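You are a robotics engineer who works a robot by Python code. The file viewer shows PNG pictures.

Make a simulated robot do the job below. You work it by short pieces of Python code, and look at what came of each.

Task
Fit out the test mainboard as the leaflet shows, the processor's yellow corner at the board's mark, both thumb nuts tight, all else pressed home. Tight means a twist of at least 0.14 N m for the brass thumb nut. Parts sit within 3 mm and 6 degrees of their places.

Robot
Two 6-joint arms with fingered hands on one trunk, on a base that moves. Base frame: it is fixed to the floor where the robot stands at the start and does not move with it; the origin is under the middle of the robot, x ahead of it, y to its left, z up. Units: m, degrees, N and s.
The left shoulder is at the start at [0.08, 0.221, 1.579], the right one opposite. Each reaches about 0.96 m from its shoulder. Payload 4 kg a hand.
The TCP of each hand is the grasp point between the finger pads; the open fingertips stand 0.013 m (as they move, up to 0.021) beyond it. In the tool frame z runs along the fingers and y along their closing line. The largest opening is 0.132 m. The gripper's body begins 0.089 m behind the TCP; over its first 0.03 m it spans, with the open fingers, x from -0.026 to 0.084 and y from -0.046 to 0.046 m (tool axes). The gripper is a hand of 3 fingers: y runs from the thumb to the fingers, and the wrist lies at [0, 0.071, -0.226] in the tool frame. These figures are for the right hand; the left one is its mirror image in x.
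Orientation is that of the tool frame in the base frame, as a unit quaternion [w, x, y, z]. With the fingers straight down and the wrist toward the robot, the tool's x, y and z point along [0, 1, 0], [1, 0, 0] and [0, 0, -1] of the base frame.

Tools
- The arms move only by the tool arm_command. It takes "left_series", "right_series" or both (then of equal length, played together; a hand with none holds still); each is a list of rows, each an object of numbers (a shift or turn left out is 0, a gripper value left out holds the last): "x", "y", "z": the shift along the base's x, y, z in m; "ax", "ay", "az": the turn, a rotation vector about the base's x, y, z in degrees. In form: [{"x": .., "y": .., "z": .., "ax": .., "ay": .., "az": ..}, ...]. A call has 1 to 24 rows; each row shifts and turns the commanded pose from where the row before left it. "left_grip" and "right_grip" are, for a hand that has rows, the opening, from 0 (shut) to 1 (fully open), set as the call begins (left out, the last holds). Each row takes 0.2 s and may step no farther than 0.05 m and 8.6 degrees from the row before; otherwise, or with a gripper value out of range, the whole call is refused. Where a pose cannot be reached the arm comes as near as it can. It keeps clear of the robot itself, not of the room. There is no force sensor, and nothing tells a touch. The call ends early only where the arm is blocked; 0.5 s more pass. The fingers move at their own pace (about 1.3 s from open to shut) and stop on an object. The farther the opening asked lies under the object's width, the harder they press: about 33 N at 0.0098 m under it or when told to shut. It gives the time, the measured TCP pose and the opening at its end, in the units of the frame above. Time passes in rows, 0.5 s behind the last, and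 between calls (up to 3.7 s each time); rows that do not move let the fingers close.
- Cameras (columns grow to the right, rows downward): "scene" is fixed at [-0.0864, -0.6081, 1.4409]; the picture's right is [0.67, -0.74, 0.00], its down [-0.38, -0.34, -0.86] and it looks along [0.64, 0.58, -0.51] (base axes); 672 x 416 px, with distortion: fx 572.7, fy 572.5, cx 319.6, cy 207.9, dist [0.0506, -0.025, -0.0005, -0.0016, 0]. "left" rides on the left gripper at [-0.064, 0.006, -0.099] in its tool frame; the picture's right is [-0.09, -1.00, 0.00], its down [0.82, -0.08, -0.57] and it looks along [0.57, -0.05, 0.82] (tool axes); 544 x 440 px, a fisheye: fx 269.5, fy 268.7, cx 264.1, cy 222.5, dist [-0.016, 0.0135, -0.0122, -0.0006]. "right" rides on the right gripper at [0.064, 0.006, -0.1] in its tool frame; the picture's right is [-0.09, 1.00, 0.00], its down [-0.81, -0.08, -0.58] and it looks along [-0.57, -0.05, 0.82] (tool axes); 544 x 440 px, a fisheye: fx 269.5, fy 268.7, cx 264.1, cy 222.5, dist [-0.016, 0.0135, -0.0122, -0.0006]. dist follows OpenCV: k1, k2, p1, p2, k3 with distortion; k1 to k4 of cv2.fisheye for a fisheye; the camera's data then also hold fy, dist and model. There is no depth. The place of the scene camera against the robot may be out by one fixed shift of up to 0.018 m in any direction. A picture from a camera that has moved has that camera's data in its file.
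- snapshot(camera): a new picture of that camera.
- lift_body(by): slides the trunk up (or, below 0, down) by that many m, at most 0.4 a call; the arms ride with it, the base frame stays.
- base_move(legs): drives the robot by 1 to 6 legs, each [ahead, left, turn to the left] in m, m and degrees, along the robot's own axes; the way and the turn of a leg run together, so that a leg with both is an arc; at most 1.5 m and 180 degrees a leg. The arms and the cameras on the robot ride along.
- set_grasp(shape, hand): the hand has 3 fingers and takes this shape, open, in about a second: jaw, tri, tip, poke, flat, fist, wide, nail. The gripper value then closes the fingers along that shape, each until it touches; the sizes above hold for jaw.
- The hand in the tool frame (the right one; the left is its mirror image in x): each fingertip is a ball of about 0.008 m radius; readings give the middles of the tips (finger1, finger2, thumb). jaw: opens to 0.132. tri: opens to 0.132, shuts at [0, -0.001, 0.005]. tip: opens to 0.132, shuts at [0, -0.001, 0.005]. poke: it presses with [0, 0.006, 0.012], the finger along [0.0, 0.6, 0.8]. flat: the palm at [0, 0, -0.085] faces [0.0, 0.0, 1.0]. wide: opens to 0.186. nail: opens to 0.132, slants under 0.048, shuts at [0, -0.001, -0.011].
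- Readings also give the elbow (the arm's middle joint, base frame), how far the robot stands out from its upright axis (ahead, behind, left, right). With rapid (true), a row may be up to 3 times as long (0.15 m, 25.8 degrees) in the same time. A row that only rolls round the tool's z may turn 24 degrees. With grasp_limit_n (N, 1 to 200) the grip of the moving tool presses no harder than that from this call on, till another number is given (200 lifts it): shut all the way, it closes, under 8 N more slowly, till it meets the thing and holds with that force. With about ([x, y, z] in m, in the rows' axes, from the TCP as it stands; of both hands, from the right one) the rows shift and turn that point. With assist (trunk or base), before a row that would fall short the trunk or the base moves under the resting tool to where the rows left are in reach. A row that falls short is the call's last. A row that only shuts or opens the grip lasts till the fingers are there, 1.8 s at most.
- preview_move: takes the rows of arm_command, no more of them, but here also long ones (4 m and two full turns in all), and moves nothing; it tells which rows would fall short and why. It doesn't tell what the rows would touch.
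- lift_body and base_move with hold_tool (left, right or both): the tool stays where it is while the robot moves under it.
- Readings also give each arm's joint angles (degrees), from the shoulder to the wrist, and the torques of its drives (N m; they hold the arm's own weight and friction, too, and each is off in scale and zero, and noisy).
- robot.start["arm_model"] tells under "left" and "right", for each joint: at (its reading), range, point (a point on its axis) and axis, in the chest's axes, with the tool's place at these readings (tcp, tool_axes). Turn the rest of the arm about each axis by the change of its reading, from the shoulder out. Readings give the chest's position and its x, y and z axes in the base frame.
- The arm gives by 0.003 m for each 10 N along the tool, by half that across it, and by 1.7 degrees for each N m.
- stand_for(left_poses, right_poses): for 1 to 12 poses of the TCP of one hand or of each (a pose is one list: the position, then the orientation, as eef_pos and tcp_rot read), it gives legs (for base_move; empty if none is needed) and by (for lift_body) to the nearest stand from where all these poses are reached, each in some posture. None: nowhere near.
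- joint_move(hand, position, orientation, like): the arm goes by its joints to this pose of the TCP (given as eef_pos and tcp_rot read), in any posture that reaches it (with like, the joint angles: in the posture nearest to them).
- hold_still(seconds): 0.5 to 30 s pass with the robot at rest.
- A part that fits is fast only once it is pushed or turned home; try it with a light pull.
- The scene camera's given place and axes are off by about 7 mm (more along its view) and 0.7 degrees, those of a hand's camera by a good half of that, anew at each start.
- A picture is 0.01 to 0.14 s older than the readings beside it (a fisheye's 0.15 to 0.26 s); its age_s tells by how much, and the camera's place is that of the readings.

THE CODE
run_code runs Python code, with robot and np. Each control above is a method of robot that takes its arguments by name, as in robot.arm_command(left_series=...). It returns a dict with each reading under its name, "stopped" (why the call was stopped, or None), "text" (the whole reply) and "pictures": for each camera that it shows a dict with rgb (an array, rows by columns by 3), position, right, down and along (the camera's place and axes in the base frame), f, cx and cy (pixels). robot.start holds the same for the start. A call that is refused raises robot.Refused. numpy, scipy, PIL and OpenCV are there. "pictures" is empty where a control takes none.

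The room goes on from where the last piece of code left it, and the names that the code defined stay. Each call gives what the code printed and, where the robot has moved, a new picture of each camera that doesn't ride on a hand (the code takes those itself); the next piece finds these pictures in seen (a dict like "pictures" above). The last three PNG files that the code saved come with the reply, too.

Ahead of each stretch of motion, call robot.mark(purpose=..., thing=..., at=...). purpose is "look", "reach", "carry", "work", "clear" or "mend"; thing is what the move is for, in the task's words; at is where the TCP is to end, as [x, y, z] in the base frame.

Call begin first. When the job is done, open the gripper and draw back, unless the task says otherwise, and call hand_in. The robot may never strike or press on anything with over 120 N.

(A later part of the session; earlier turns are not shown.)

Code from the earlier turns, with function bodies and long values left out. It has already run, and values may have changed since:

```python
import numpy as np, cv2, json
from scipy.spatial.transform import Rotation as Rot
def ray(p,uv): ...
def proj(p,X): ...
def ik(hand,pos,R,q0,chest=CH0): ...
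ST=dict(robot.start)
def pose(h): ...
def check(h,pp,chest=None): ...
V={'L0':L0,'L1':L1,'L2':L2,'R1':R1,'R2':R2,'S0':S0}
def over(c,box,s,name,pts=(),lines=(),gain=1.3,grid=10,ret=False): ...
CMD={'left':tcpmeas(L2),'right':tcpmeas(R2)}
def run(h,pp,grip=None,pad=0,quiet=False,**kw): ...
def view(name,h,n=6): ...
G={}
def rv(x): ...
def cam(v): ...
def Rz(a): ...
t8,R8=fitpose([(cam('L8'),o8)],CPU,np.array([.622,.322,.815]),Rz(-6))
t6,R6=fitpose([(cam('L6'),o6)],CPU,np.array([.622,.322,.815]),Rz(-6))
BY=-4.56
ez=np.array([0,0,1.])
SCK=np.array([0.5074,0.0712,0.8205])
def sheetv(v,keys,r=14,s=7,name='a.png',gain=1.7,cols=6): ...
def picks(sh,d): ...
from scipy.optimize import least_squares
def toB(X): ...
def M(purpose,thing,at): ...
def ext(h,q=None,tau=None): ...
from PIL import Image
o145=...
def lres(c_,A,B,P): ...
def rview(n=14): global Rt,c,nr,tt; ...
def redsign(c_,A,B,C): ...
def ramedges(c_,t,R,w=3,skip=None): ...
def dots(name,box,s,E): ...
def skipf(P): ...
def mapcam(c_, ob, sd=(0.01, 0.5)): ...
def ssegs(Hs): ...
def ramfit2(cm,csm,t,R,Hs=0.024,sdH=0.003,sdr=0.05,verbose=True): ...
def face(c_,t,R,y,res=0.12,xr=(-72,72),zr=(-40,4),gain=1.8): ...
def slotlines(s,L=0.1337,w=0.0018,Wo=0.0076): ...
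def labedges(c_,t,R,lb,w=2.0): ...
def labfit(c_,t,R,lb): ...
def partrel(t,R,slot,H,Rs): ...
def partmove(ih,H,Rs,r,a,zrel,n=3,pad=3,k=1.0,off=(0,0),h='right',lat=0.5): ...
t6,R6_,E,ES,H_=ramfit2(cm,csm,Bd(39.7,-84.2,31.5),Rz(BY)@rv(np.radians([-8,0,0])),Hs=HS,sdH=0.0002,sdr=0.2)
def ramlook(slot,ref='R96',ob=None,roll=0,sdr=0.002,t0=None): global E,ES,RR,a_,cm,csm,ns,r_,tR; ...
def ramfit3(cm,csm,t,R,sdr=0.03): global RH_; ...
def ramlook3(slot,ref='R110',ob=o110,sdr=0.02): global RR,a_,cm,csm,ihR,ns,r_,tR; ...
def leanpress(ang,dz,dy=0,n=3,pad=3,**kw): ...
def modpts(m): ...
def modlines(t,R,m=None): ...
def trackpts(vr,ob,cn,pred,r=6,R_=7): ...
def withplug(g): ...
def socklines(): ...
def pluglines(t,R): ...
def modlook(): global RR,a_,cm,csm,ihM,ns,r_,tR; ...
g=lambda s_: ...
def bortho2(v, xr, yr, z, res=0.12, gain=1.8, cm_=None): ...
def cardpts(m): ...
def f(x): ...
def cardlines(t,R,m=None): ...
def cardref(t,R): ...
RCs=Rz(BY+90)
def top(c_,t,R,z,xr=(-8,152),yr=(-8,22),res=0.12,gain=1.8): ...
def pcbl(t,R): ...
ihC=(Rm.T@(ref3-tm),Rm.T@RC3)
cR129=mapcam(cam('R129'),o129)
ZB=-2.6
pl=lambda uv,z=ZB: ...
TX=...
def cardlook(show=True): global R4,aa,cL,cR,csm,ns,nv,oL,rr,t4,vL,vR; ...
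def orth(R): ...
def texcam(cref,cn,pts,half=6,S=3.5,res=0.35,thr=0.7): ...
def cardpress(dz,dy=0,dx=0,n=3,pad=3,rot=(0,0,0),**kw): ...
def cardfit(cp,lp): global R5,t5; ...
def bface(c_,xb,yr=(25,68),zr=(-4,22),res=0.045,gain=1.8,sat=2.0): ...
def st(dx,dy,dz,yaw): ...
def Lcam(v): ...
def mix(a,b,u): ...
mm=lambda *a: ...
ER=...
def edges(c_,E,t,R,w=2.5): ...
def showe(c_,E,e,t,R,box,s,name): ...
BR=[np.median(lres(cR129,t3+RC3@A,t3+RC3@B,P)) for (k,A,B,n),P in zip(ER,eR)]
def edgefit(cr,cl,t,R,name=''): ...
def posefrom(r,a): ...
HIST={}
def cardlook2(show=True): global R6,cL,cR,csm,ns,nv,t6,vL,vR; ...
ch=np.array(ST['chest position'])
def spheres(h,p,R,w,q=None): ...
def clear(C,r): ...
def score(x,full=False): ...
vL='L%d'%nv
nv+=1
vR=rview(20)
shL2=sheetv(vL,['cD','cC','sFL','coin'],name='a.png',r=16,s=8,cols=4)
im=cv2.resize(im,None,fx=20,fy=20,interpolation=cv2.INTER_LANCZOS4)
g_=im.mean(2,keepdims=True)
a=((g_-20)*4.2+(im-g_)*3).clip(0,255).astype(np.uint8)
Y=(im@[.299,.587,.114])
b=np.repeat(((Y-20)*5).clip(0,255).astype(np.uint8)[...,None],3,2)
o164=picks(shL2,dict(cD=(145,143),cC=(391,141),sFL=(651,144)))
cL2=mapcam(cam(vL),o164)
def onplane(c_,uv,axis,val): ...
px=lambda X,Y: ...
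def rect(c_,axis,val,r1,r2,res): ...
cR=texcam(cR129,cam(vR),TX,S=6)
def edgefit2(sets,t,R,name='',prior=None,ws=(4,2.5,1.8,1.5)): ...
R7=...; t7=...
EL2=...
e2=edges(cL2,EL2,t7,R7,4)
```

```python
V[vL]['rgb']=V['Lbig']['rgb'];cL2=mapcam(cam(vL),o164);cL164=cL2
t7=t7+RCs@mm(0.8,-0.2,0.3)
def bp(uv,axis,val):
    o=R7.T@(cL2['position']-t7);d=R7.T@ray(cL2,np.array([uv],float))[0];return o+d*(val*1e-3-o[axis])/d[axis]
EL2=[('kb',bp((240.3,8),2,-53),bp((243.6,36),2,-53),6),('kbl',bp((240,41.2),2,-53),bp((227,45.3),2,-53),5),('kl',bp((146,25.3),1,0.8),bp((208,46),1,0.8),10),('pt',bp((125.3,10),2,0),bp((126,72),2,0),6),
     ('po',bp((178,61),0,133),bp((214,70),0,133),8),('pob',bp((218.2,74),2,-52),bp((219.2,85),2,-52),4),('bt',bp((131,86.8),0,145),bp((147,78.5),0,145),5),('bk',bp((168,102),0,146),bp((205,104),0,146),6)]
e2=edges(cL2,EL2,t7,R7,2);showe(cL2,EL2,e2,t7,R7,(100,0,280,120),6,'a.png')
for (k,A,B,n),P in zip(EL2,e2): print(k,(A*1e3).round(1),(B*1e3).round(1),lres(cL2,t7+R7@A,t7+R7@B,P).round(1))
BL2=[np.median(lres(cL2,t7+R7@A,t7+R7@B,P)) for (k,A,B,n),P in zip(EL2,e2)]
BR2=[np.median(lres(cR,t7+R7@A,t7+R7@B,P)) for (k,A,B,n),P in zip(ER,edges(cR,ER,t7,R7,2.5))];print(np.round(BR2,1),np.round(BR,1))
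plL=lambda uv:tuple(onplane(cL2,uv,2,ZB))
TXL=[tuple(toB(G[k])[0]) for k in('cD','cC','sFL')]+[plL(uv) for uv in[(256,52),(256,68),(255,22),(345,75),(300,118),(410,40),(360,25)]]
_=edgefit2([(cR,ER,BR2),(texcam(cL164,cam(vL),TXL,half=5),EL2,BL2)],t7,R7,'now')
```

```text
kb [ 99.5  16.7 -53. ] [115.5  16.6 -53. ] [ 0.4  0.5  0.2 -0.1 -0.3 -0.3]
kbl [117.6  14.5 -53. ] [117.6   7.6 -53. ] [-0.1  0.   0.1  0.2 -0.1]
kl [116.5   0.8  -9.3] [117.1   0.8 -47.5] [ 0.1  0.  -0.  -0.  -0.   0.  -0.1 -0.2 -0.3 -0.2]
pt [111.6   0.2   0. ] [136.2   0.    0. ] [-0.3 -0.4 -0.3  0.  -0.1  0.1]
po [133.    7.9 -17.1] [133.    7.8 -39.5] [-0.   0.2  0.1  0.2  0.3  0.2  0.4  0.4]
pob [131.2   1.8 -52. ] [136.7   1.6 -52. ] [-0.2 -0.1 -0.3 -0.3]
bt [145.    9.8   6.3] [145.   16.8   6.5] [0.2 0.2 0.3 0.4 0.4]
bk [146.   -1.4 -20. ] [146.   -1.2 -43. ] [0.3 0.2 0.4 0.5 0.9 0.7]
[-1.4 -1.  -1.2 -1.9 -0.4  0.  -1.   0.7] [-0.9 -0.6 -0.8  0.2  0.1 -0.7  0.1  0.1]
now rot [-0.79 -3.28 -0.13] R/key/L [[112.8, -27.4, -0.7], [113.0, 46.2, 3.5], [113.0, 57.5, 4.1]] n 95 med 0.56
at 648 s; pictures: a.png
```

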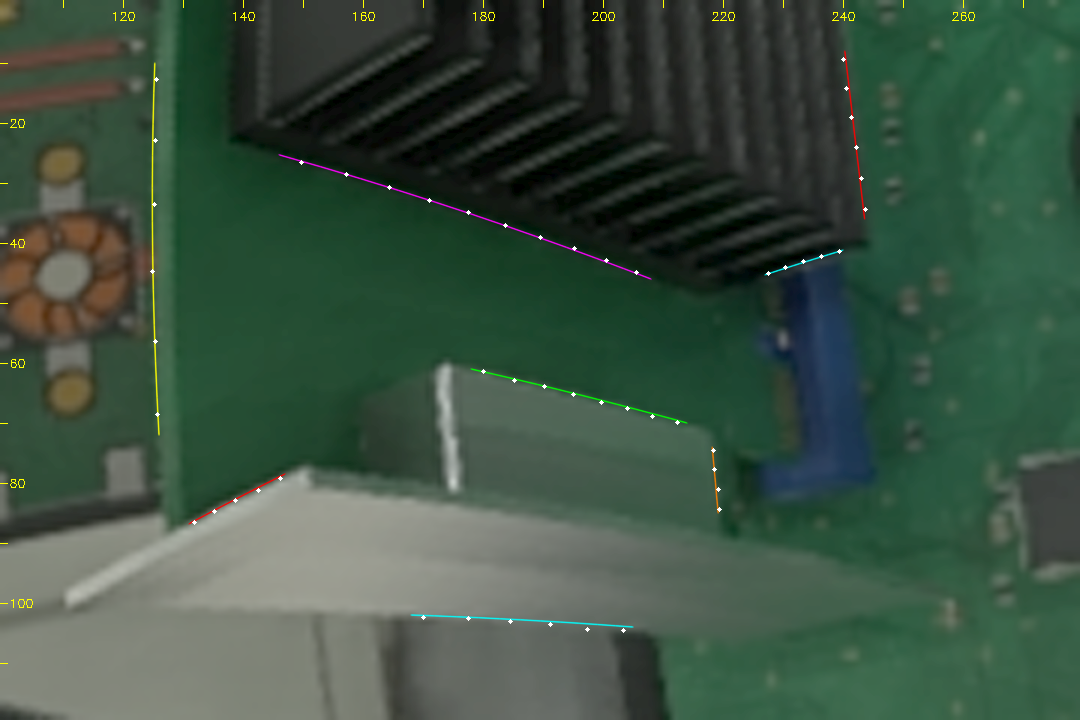

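```python
def cardseq(steps,pad=3,**kw):
    # steps: (dx,dy,dz in mm, lean,pitch,yaw in degrees) from the present command, about the pinch
    p,R=CMD['right'];piv=p+R@np.array([0,0,0.0042]);pp=[(p,R)]
    for s_ in steps:
        s_=np.r_[s_,np.zeros(6-len(s_))];Q=rv(np.radians(RCs@s_[3:]));pp.append((piv+Q@(p-piv)+RCs@s_[:3]*1e-3,Q@R))
    assert min(check('right',pp)[0])>=2
    run('right',pp,pad=pad,**kw)
def cardlook3(guess,show=True):
    global vR,vL,cR,cL2,nv,t8,R8
    vR=rview(20);vL='L%d'%nv;nv+=1;view(vL,'left',40)
    cR=texcam(cR129,cam(vR),TX,S=6);cL2=texcam(cL164,cam(vL),TXL,half=5);best=None;sets=[(cR,ER,BR2),(cL2,EL2,BL2)];print(len(cR['res']),len(cL2['res']))
    for r,a in guess:
        t_,R_=edgefit2(sets,*posefrom(r,a),vR)
        sc=sum(np.sum(np.abs(lres(c_,t_+R_@A,t_+R_@B,P)-b)<0.4) for c_,E,B_ in sets for (k,A,B,n),P,b in zip(E,edges(c_,E,t_,R_,1.5),B_))
        if best is None or sc>best[0]: best=(sc,t_,R_)
    sc,t8,R8=best;HIST[vR]=(cR,cL2,t8,R8);tm,Rm=cR['tcp']
    print('best',sc,np.degrees(Rot.from_matrix(RCs.T@R8).as_rotvec()).round(2),'hand',np.degrees(Rot.from_matrix(RCs.T@Rm@ihC[1]).as_rotvec()).round(2),'pinch in card',(R8.T@(tm+Rm@[0,0,.004]-t8)*1e3).round(1),'ext',ext('right')[0],'true-CMD',((tm-CMD['right'][0])*1e3).round(1),vL)
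    if show:
        over(cR,(180,0,400,340),3,'a.png',gain=1.5,lines=cardlines(t8,R8))
        over(cL2,(100,0,280,120),6,'b.png',gain=1.8,lines=[[t8+R8@A,t8+R8@B] for _,A,B,n in EL2])
        Image.fromarray(np.vstack([rect(cL164,0,112.2,(32,68),(-3,17),0.04),rect(cL2,0,112.2,(32,68),(-3,17),0.04)])).save('c.png')
M('mend','graphics card',pose('right')[0]+ez*0.004)
cardseq([(-0.5,0,2.2,0,0.2),(-0.8,0,4.4,0,0.7),(-1.2,0,5.8,0,1.3),(-1.9,0,6.0,0,1.6)])
cardlook3([((0,0,-0.4),(0,-1.3,0)),((0.5,0,-1.2),(0,-2.5,0))])
```

```text
right t649.4 at [0.614  0.0668 0.8834] err mm [ 3.4 -0.9 -1.3] deg [-0.06 -0.06 -0.03] w 0.0151 q [-43.7, 8.9, 0.0, 70.2, -28.9, -59.0, -121.3] tau [-0.61, 9.45, -2.44, 9.75, -0.49, 0.29, 0.31] stopped None
R141 [[0.0115, 0.0147, 0.0052], [-0.0119, 0.0149, 0.0043], [0.0, -0.0115, 0.002]]
10 10
R141 rot [-0.62 -2.83 -0.15] R/key/L [[112.9, -27.8, 2.5], [113.1, 45.8, 6.1], [113.1, 57.1, 6.7]] n 98 med 0.45
R141 rot [-0.62 -2.83 -0.15] R/key/L [[112.9, -27.8, 2.5], [113.1, 45.8, 6.1], [113.1, 57.1, 6.7]] n 98 med 0.45
best 87 [-0.62 -2.83 -0.15] hand [ 0.05  0.22 -0.18] pinch in card [ 79.6   6.4 -14.1] ext [-0.28 -1.11  2.4   0.13 -0.1   0.02] true-CMD [ 3.3 -0.3 -1.7] L165
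at 649 s; pictures: scene, a.png, b.png, c.png
```

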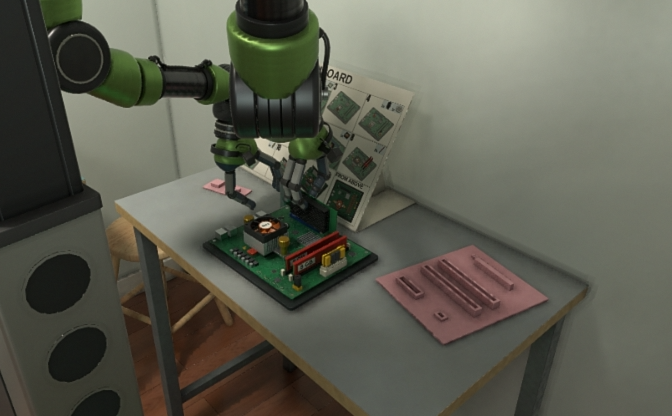

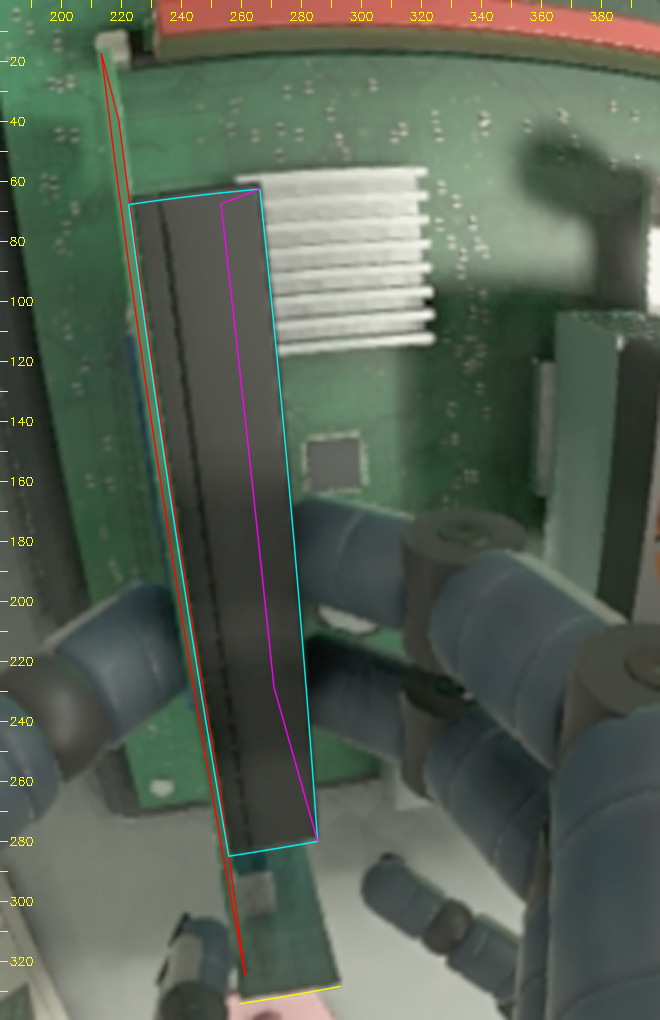

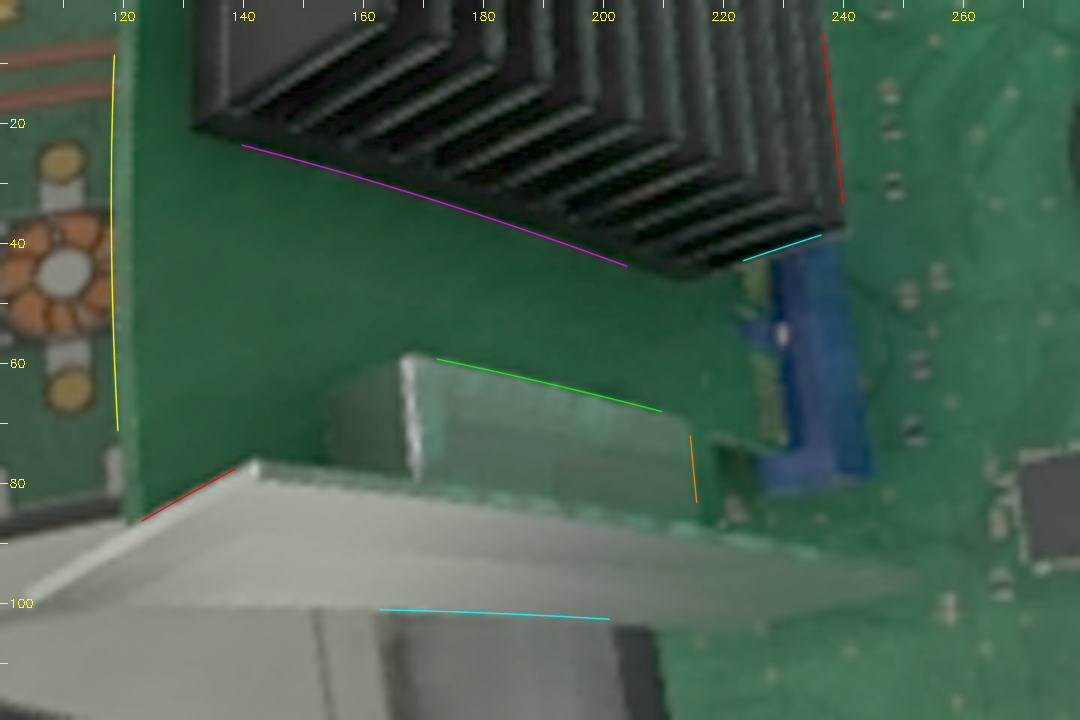

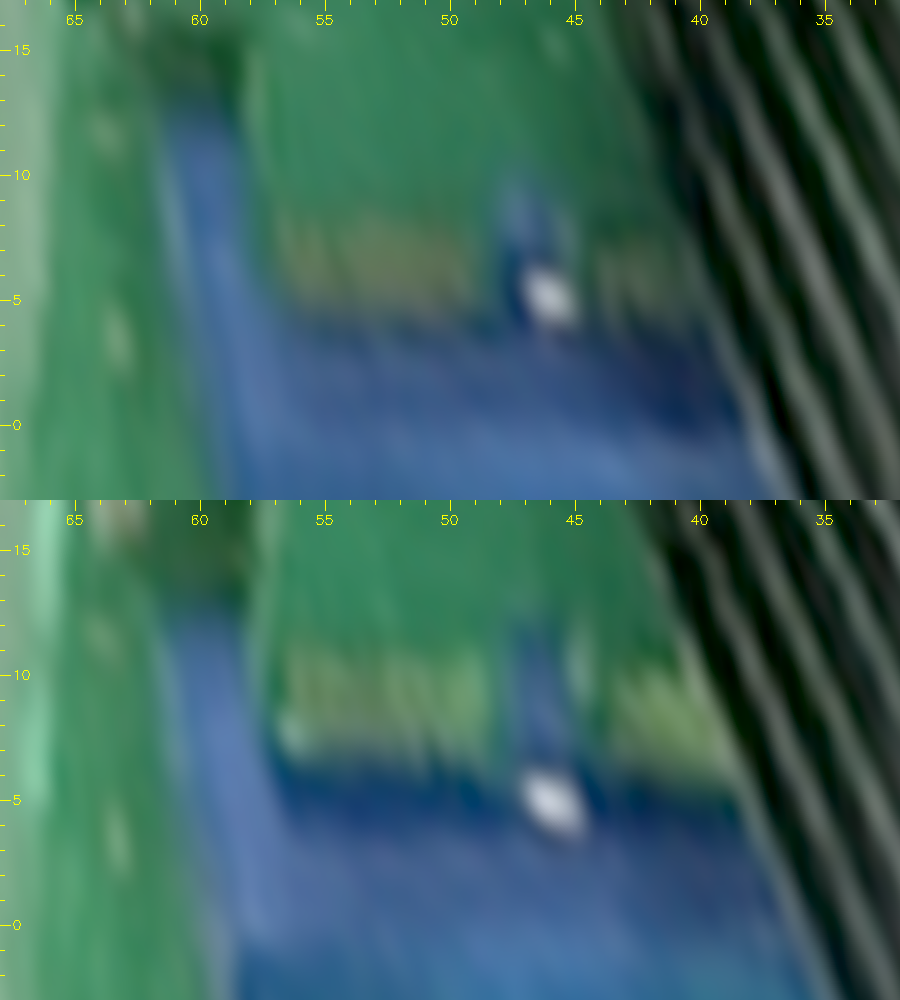

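```python
M('work','graphics card',pose('right')[0]-ez*0.002)
cardseq([(0,0,0,0,1.2),(0.6,0,-0.7,0,2.0),(1.2,0,-1.5,0,2.7),(1.6,0,-2.3,0,3.1)])
cardlook3([((0,0,-1.4),(-0.6,-0.8,0)),((0.5,0,-1.2),(-0.6,-2.0,0))])
```

```text
right t650.9 at [0.6137 0.0688 0.8822] err mm [ 2.9 -0.7 -0.2] deg [ 0.03  0.05 -0.1 ] w 0.0151 q [-44.9, 10.9, 0.0, 67.3, -30.8, -61.1, -120.7] tau [-0.91, 9.0, -2.34, 8.12, -0.41, 0.41, 0.3] stopped None
R142 [[0.0115, 0.0147, 0.0052], [-0.0119, 0.0149, 0.0043], [0.0, -0.0115, 0.002]]
10 10
R142 rot [-0.51 -0.8  -0.27] R/key/L [[112.7, -28.3, 3.5], [113.1, 45.4, 4.5], [113.1, 56.7, 4.6]] n 94 med 0.53
R142 rot [-0.51 -0.8  -0.27] R/key/L [[112.7, -28.3, 3.5], [113.1, 45.4, 4.5], [113.1, 56.7, 4.7]] n 93 med 0.51
best 81 [-0.51 -0.8  -0.27] hand [ 0.28  3.22 -0.22] pinch in card [ 79.8   6.3 -14.4] ext [ 0.83  0.21 -2.58 -0.01 -0.06  0.1 ] true-CMD [ 3.4 -0.3  0. ] L166
at 651 s; pictures: scene, a.png, b.png, c.png
```

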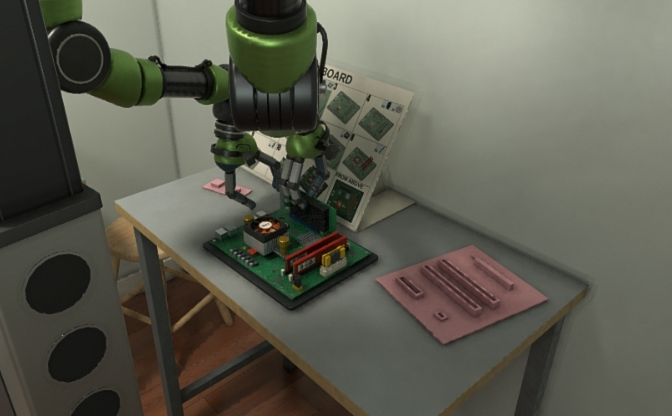

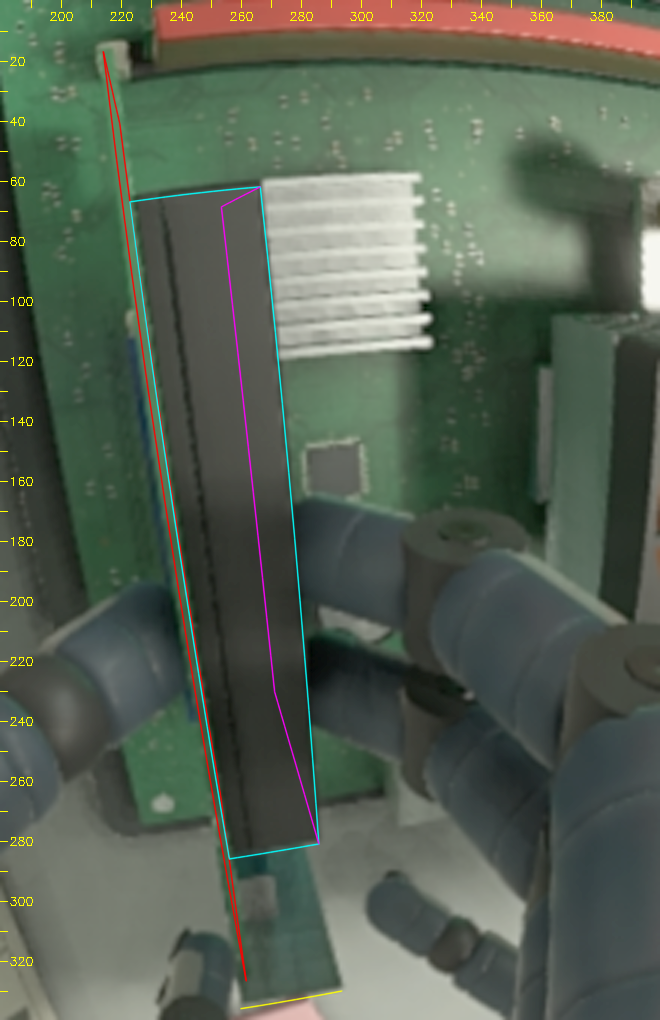

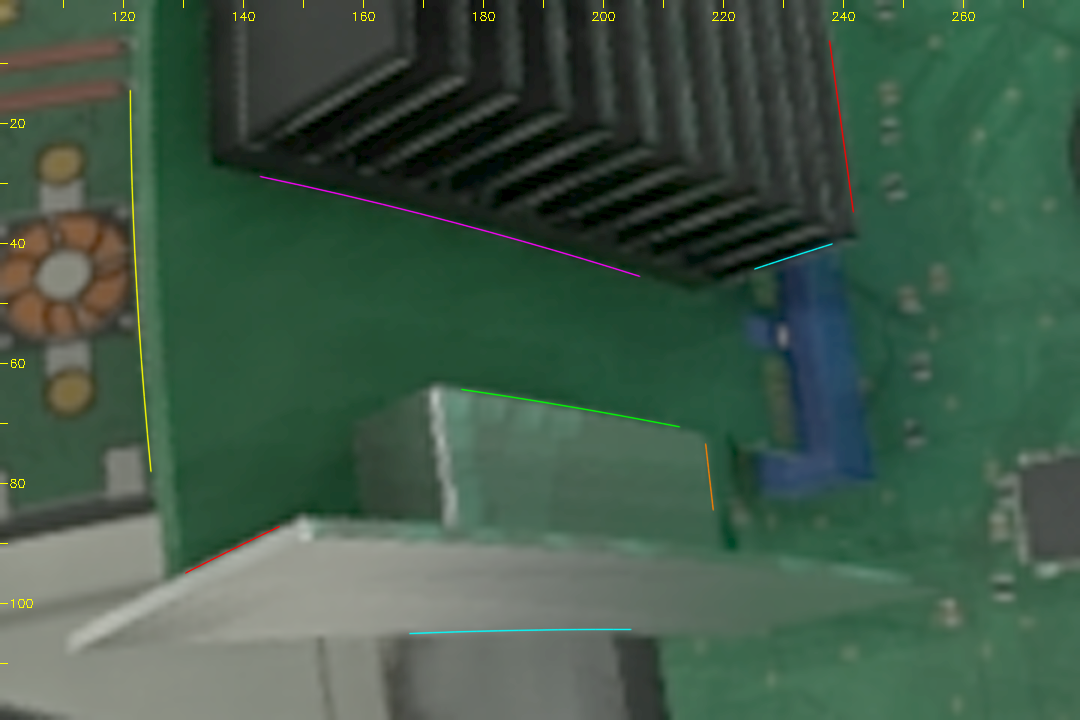

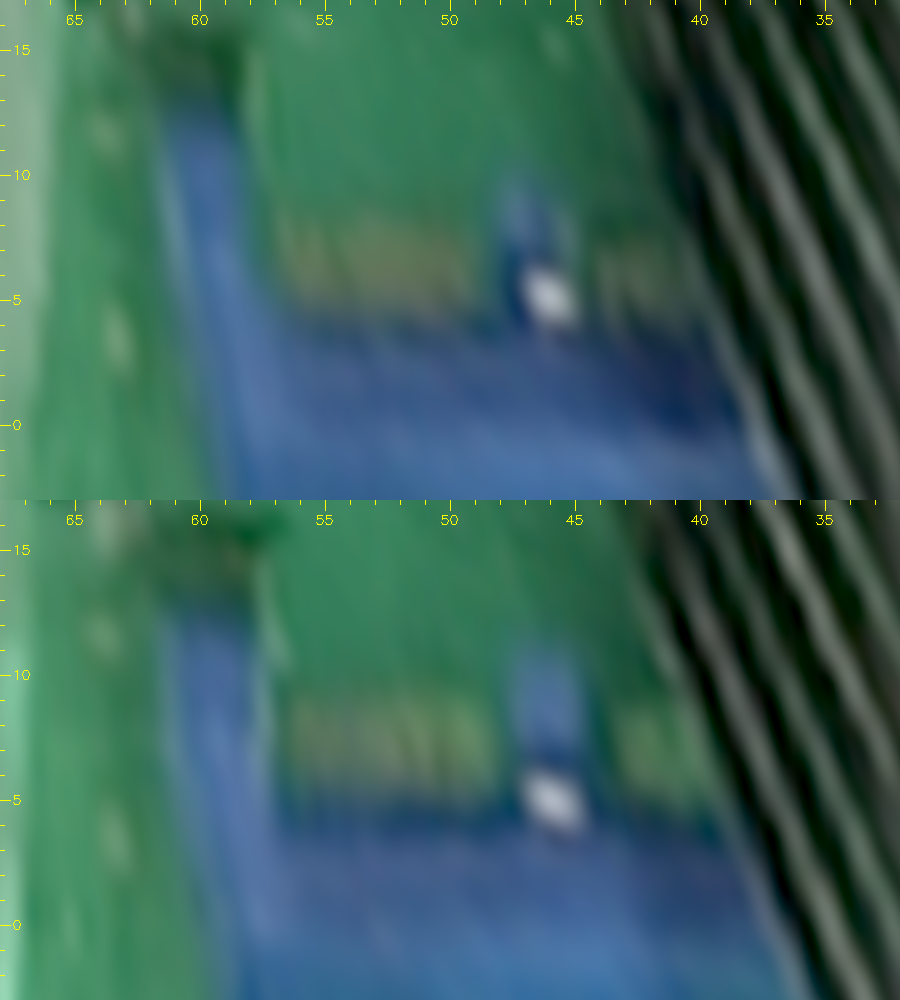

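```python
M('work','graphics card',pose('right')[0]-ez*0.003)
cardseq([(0.1,0,-1.2),(0.2,-0.1,-2.4),(0.3,-0.2,-3.5)])
cardlook3([((0,0,-1.4),(-0.6,-0.8,0)),((0.5,0,-1.8),(-0.6,-2.2,0)),((0,0,-3.4),(-0.6,-0.5,0))])
```

```text
right t652.2 at [0.6145 0.0684 0.8818] err mm [ 3.5 -1.4  2.9] deg [ 0.12  0.13 -0.11] w 0.0152 q [-44.8, 11.0, 0.0, 67.0, -30.9, -60.8, -120.5] tau [-0.25, 7.6, -2.9, 7.07, -0.26, 0.66, 0.48] stopped None
R143 [[0.0115, 0.0147, 0.0052], [-0.0119, 0.0149, 0.0043], [0.0, -0.0115, 0.002]]
10 10
R143 rot [-0.67 -1.4  -0.24] R/key/L [[112.8, -28.1, 1.8], [113.1, 45.6, 3.6], [113.1, 56.8, 3.9]] n 91 med 0.43
R143 rot [-0.67 -1.4  -0.24] R/key/L [[112.8, -28.1, 1.8], [113.1, 45.6, 3.6], [113.1, 56.8, 3.9]] n 91 med 0.44
R143 rot [-0.67 -1.4  -0.24] R/key/L [[112.8, -28.1, 1.8], [113.1, 45.6, 3.6], [113.1, 56.8, 3.9]] n 91 med 0.43
best 77 [-0.67 -1.4  -0.24] hand [ 0.23  3.12 -0.22] pinch in card [ 79.8   6.3 -14.5] ext [ 2.51  0.37 -7.49  0.14 -0.    0.03] true-CMD [ 3.  -1.   2.1] L167
at 652 s; pictures: scene, a.png, b.png, c.png
```

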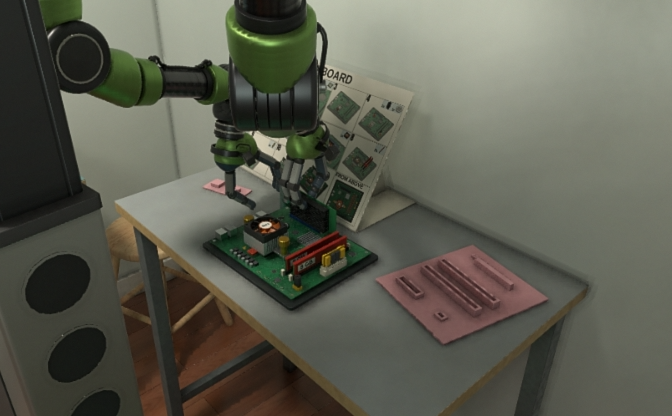

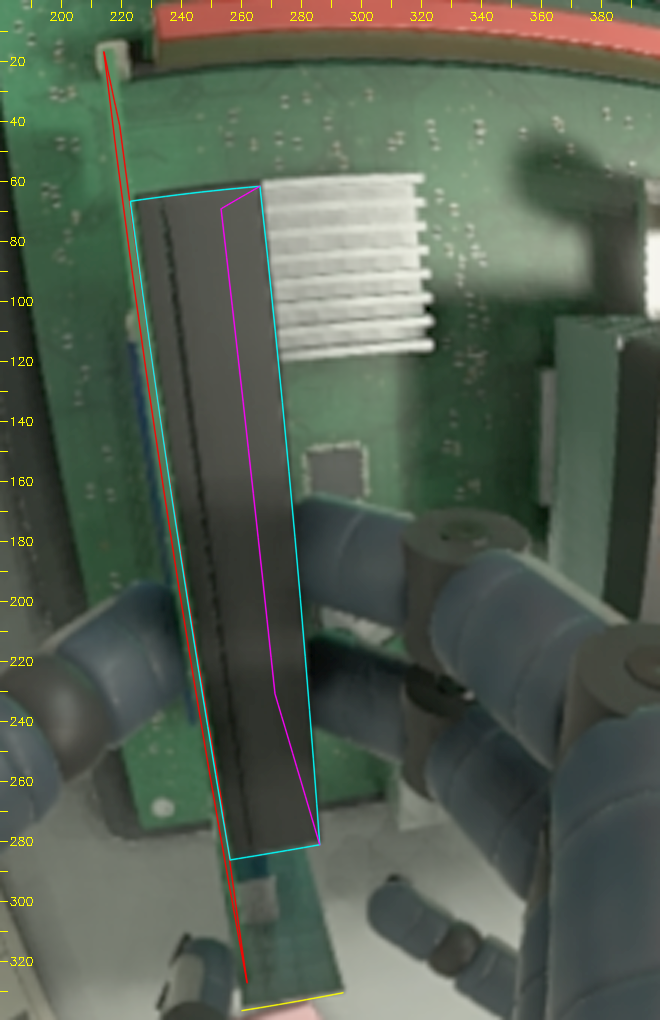

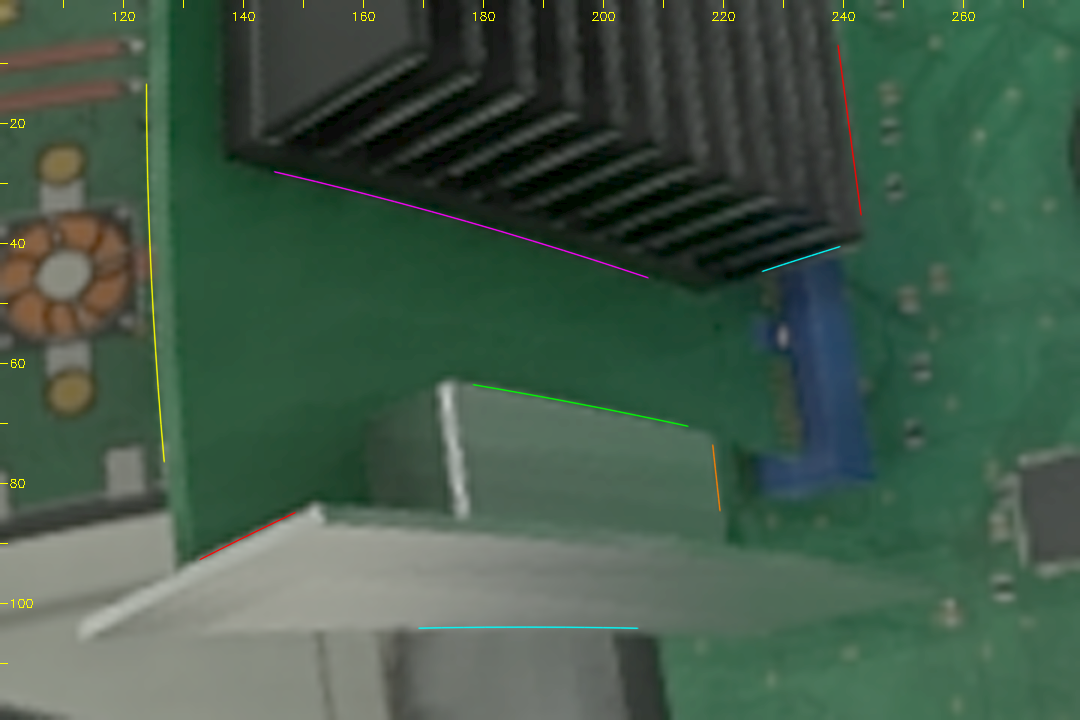

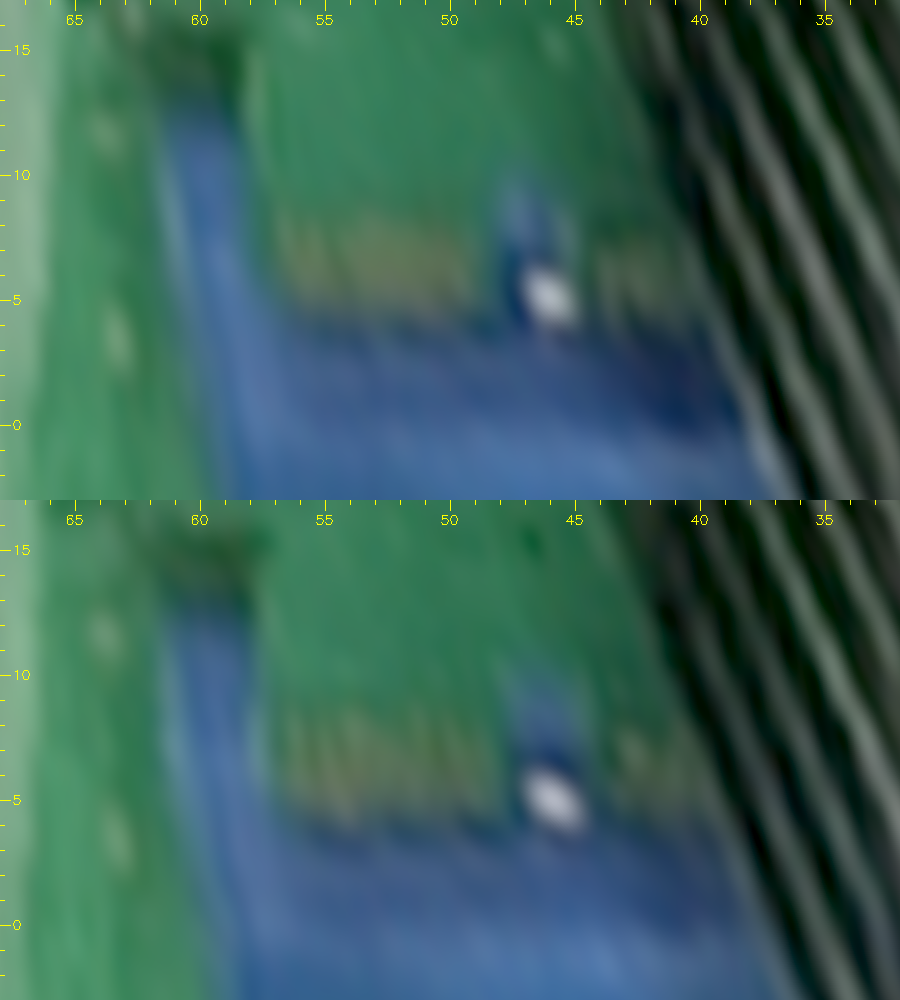

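```python
M('work','graphics card',pose('right')[0]-ez*0.003)
cardseq([(0.2,-0.2,-1.6,0,0.1),(0.4,-0.4,-3.2,0,0.2),(0.5,-0.6,-4.8,0,0.3)])
cardlook3([((0,0,-2.4),(-0.6,-1.5,0)),((0.5,0,-3.4),(-0.6,-3.2,0)),((0,0,-4.4),(-0.6,-0.5,0))])
```

```text
right t653.5 at [0.6156 0.0678 0.879 ] err mm [ 3.9 -2.4  4.9] deg [ 0.   -0.12 -0.08] w 0.016 q [-44.9, 11.4, 0.0, 65.8, -31.4, -60.3, -120.1] tau [-1.38, 7.51, -2.36, 5.58, 0.87, 2.33, 1.07] stopped None
R144 [[0.0115, 0.0147, 0.0052], [-0.0119, 0.0147, 0.0041], [0.0, -0.0115, 0.002]]
9 10
R144 rot [-0.61 -3.03 -0.19] R/key/L [[112.8, -28.0, -1.0], [113.0, 45.6, 2.9], [113.0, 56.9, 3.5]] n 94 med 0.54
R144 rot [-0.61 -3.03 -0.19] R/key/L [[112.8, -28.0, -1.0], [113.0, 45.6, 2.9], [113.0, 56.9, 3.5]] n 94 med 0.55
R144 rot [-0.61 -3.03 -0.19] R/key/L [[112.8, -28.0, -1.0], [113.0, 45.6, 2.9], [113.0, 56.9, 3.5]] n 94 med 0.54
best 80 [-0.61 -3.03 -0.19] hand [-0.    3.46 -0.2 ] pinch in card [ 79.9   5.9 -15.4] ext [  6.3    6.98 -19.15   0.26   0.17   0.18] true-CMD [ 2.7 -2.7  4.1] L168
at 654 s; pictures: scene, a.png, b.png, c.png
```

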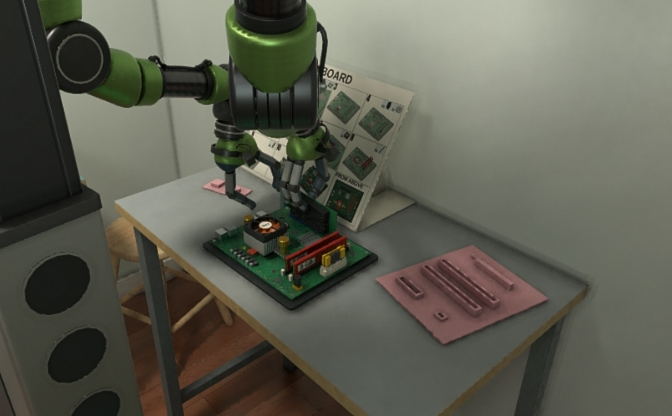

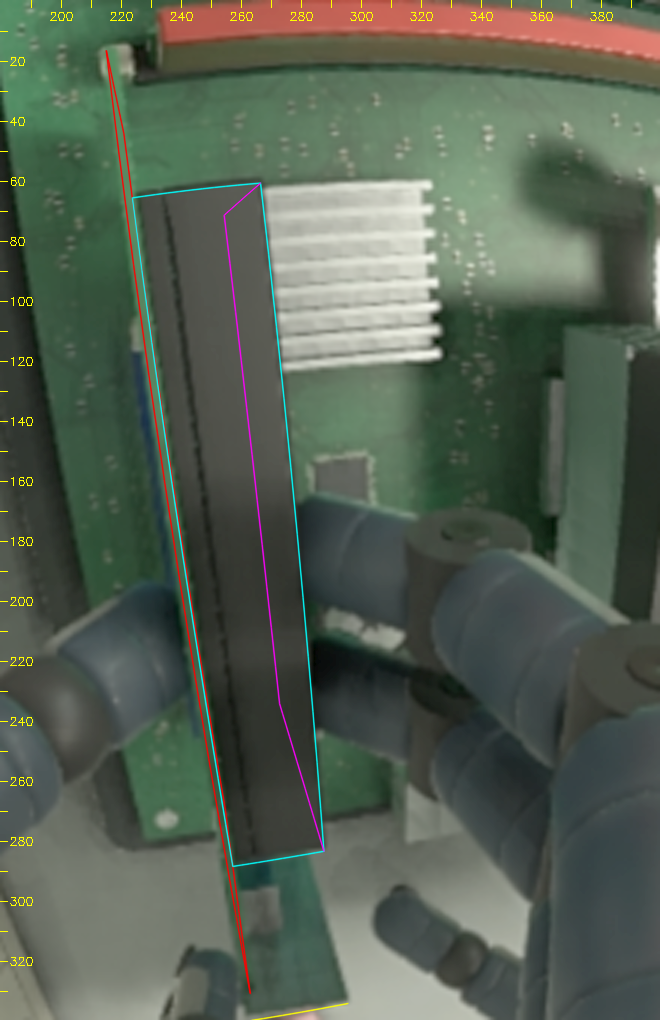

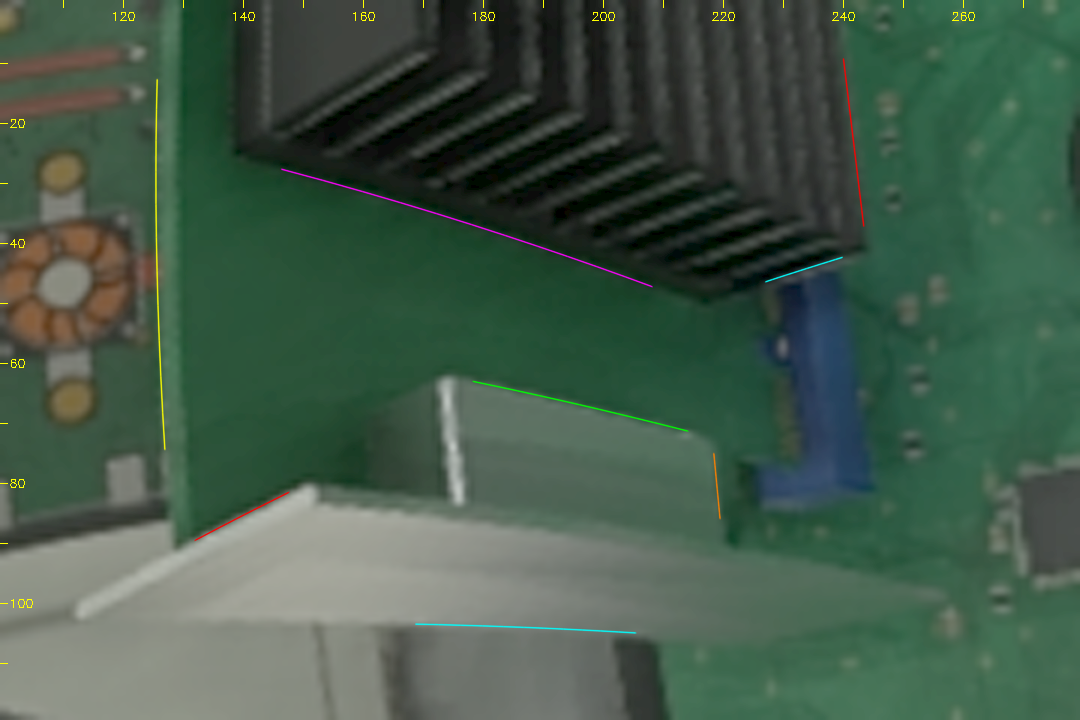

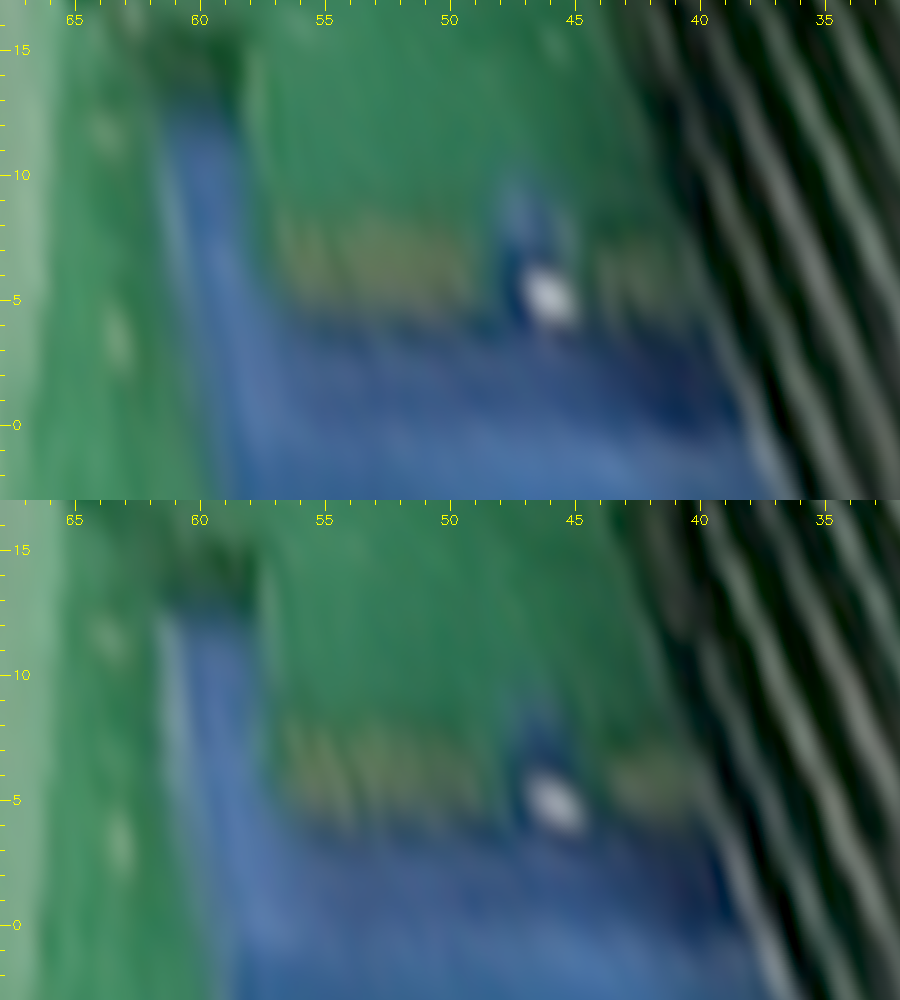

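```python
eK=np.array([0.0034,-0.0003,-0.0010])
Rh=RCs@rv(np.radians([0.1,-1.0,-0.2]))@ihC[1].T;gp=t8+R8@mm(101.5,7.0,-13.5)+ez*0.0003
tg=(gp-Rh@np.array([0,0,0.004])-eK,Rh)
SR=spheres('right',tg[0]+eK,Rh,0.026,ik('right',tg[0],Rh,np.array(ST['right_joint angles']),ch)[0])
print('clear',np.round(clear(*spheres('left',*pose('left'),0.05,np.array(ST['left_joint angles'])))),(tg[0]-CMD['right'][0])*1e3)
SR_now=spheres('right',*pose('right'),0.016,np.array(ST['right_joint angles']));SL=spheres('left',*pose('left'),0.05,np.array(ST['left_joint angles']))
for S_ in(SR_now,SR):
    D=np.linalg.norm(SL[0][:,None]-S_[0][None],axis=2)-SL[1][:,None]-S_[1][None];print((D.min()*1e3).round(),np.unravel_index(D.argmin(),D.shape))
```

```text
clear [10. 13. 34.] [-0.07649442 18.79951504  8.50273142]
12.0 (np.int64(12), np.int64(12))
10.0 (np.int64(12), np.int64(12))
at 654 s; pictures: none, as the robot has not moved
```

```python
M('mend','graphics card',tg[0]+eK)
cardseq([(-1.1,0.2,2.9,0,-1.5),(-2.2,0.4,5.6,0,-3.0)],pad=0)
p,R=CMD['right']
run('right',[(p,R),(p+ez*0.0005,R),mix((p,R),tg,0.25),mix((p,R),tg,0.62),mix((p,R),tg,0.9),tg],grip=0.027,pad=2)
cardlook3([((0.3,0,-3.2),(-0.6,-3.0,0)),((0.3,0,-3.2),(-3,-3.0,0))])
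```

```text
right t654.5 at [0.6148 0.067  0.8792] err mm [ 3.7 -0.9 -0.5] deg [-0.23  0.01  0.  ] w 0.0158 q [-43.8, 9.4, 0.0, 68.9, -29.4, -58.7, -120.9] tau [-1.35, 8.41, -2.91, 8.18, -0.46, 0.72, 0.44] stopped None
right t656.7 at [0.6145 0.0878 0.8818] err mm [ 2.9 -1.2 -0.8] deg [-0.27 -0.1   0.14] w 0.0277 q [-45.4, 11.2, 0.0, 66.8, -29.2, -58.3, -118.9] tau [-0.84, 8.53, -2.48, 9.07, -0.24, 0.28, 0.28] stopped None
R145 [[0.0122, 0.0211, 0.0053], [-0.0116, 0.02, 0.0045], [-0.0008, -0.0225, 0.0046]]
7 10
R145 rot [-1.16 -3.03 -0.17] R/key/L [[112.9, -27.9, -0.8], [113.1, 45.7, 3.1], [113.1, 57.0, 3.7]] n 94 med 0.68
R145 rot [-3.98 -3.35 -1.1 ] R/key/L [[113.0, -27.6, -0.6], [114.3, 45.9, 3.7], [114.5, 57.2, 4.4]] n 68 med 1.37
best 85 [-1.16 -3.03 -0.17] hand [ 0.04 -0.55 -0.13] pinch in card [101.    7.1 -14. ] ext [-1.06 -1.17  0.47  0.22 -0.12  0.1 ] true-CMD [ 2.8 -0.6 -1.6] L169
at 657 s; pictures: scene, a.png, b.png, c.png
```

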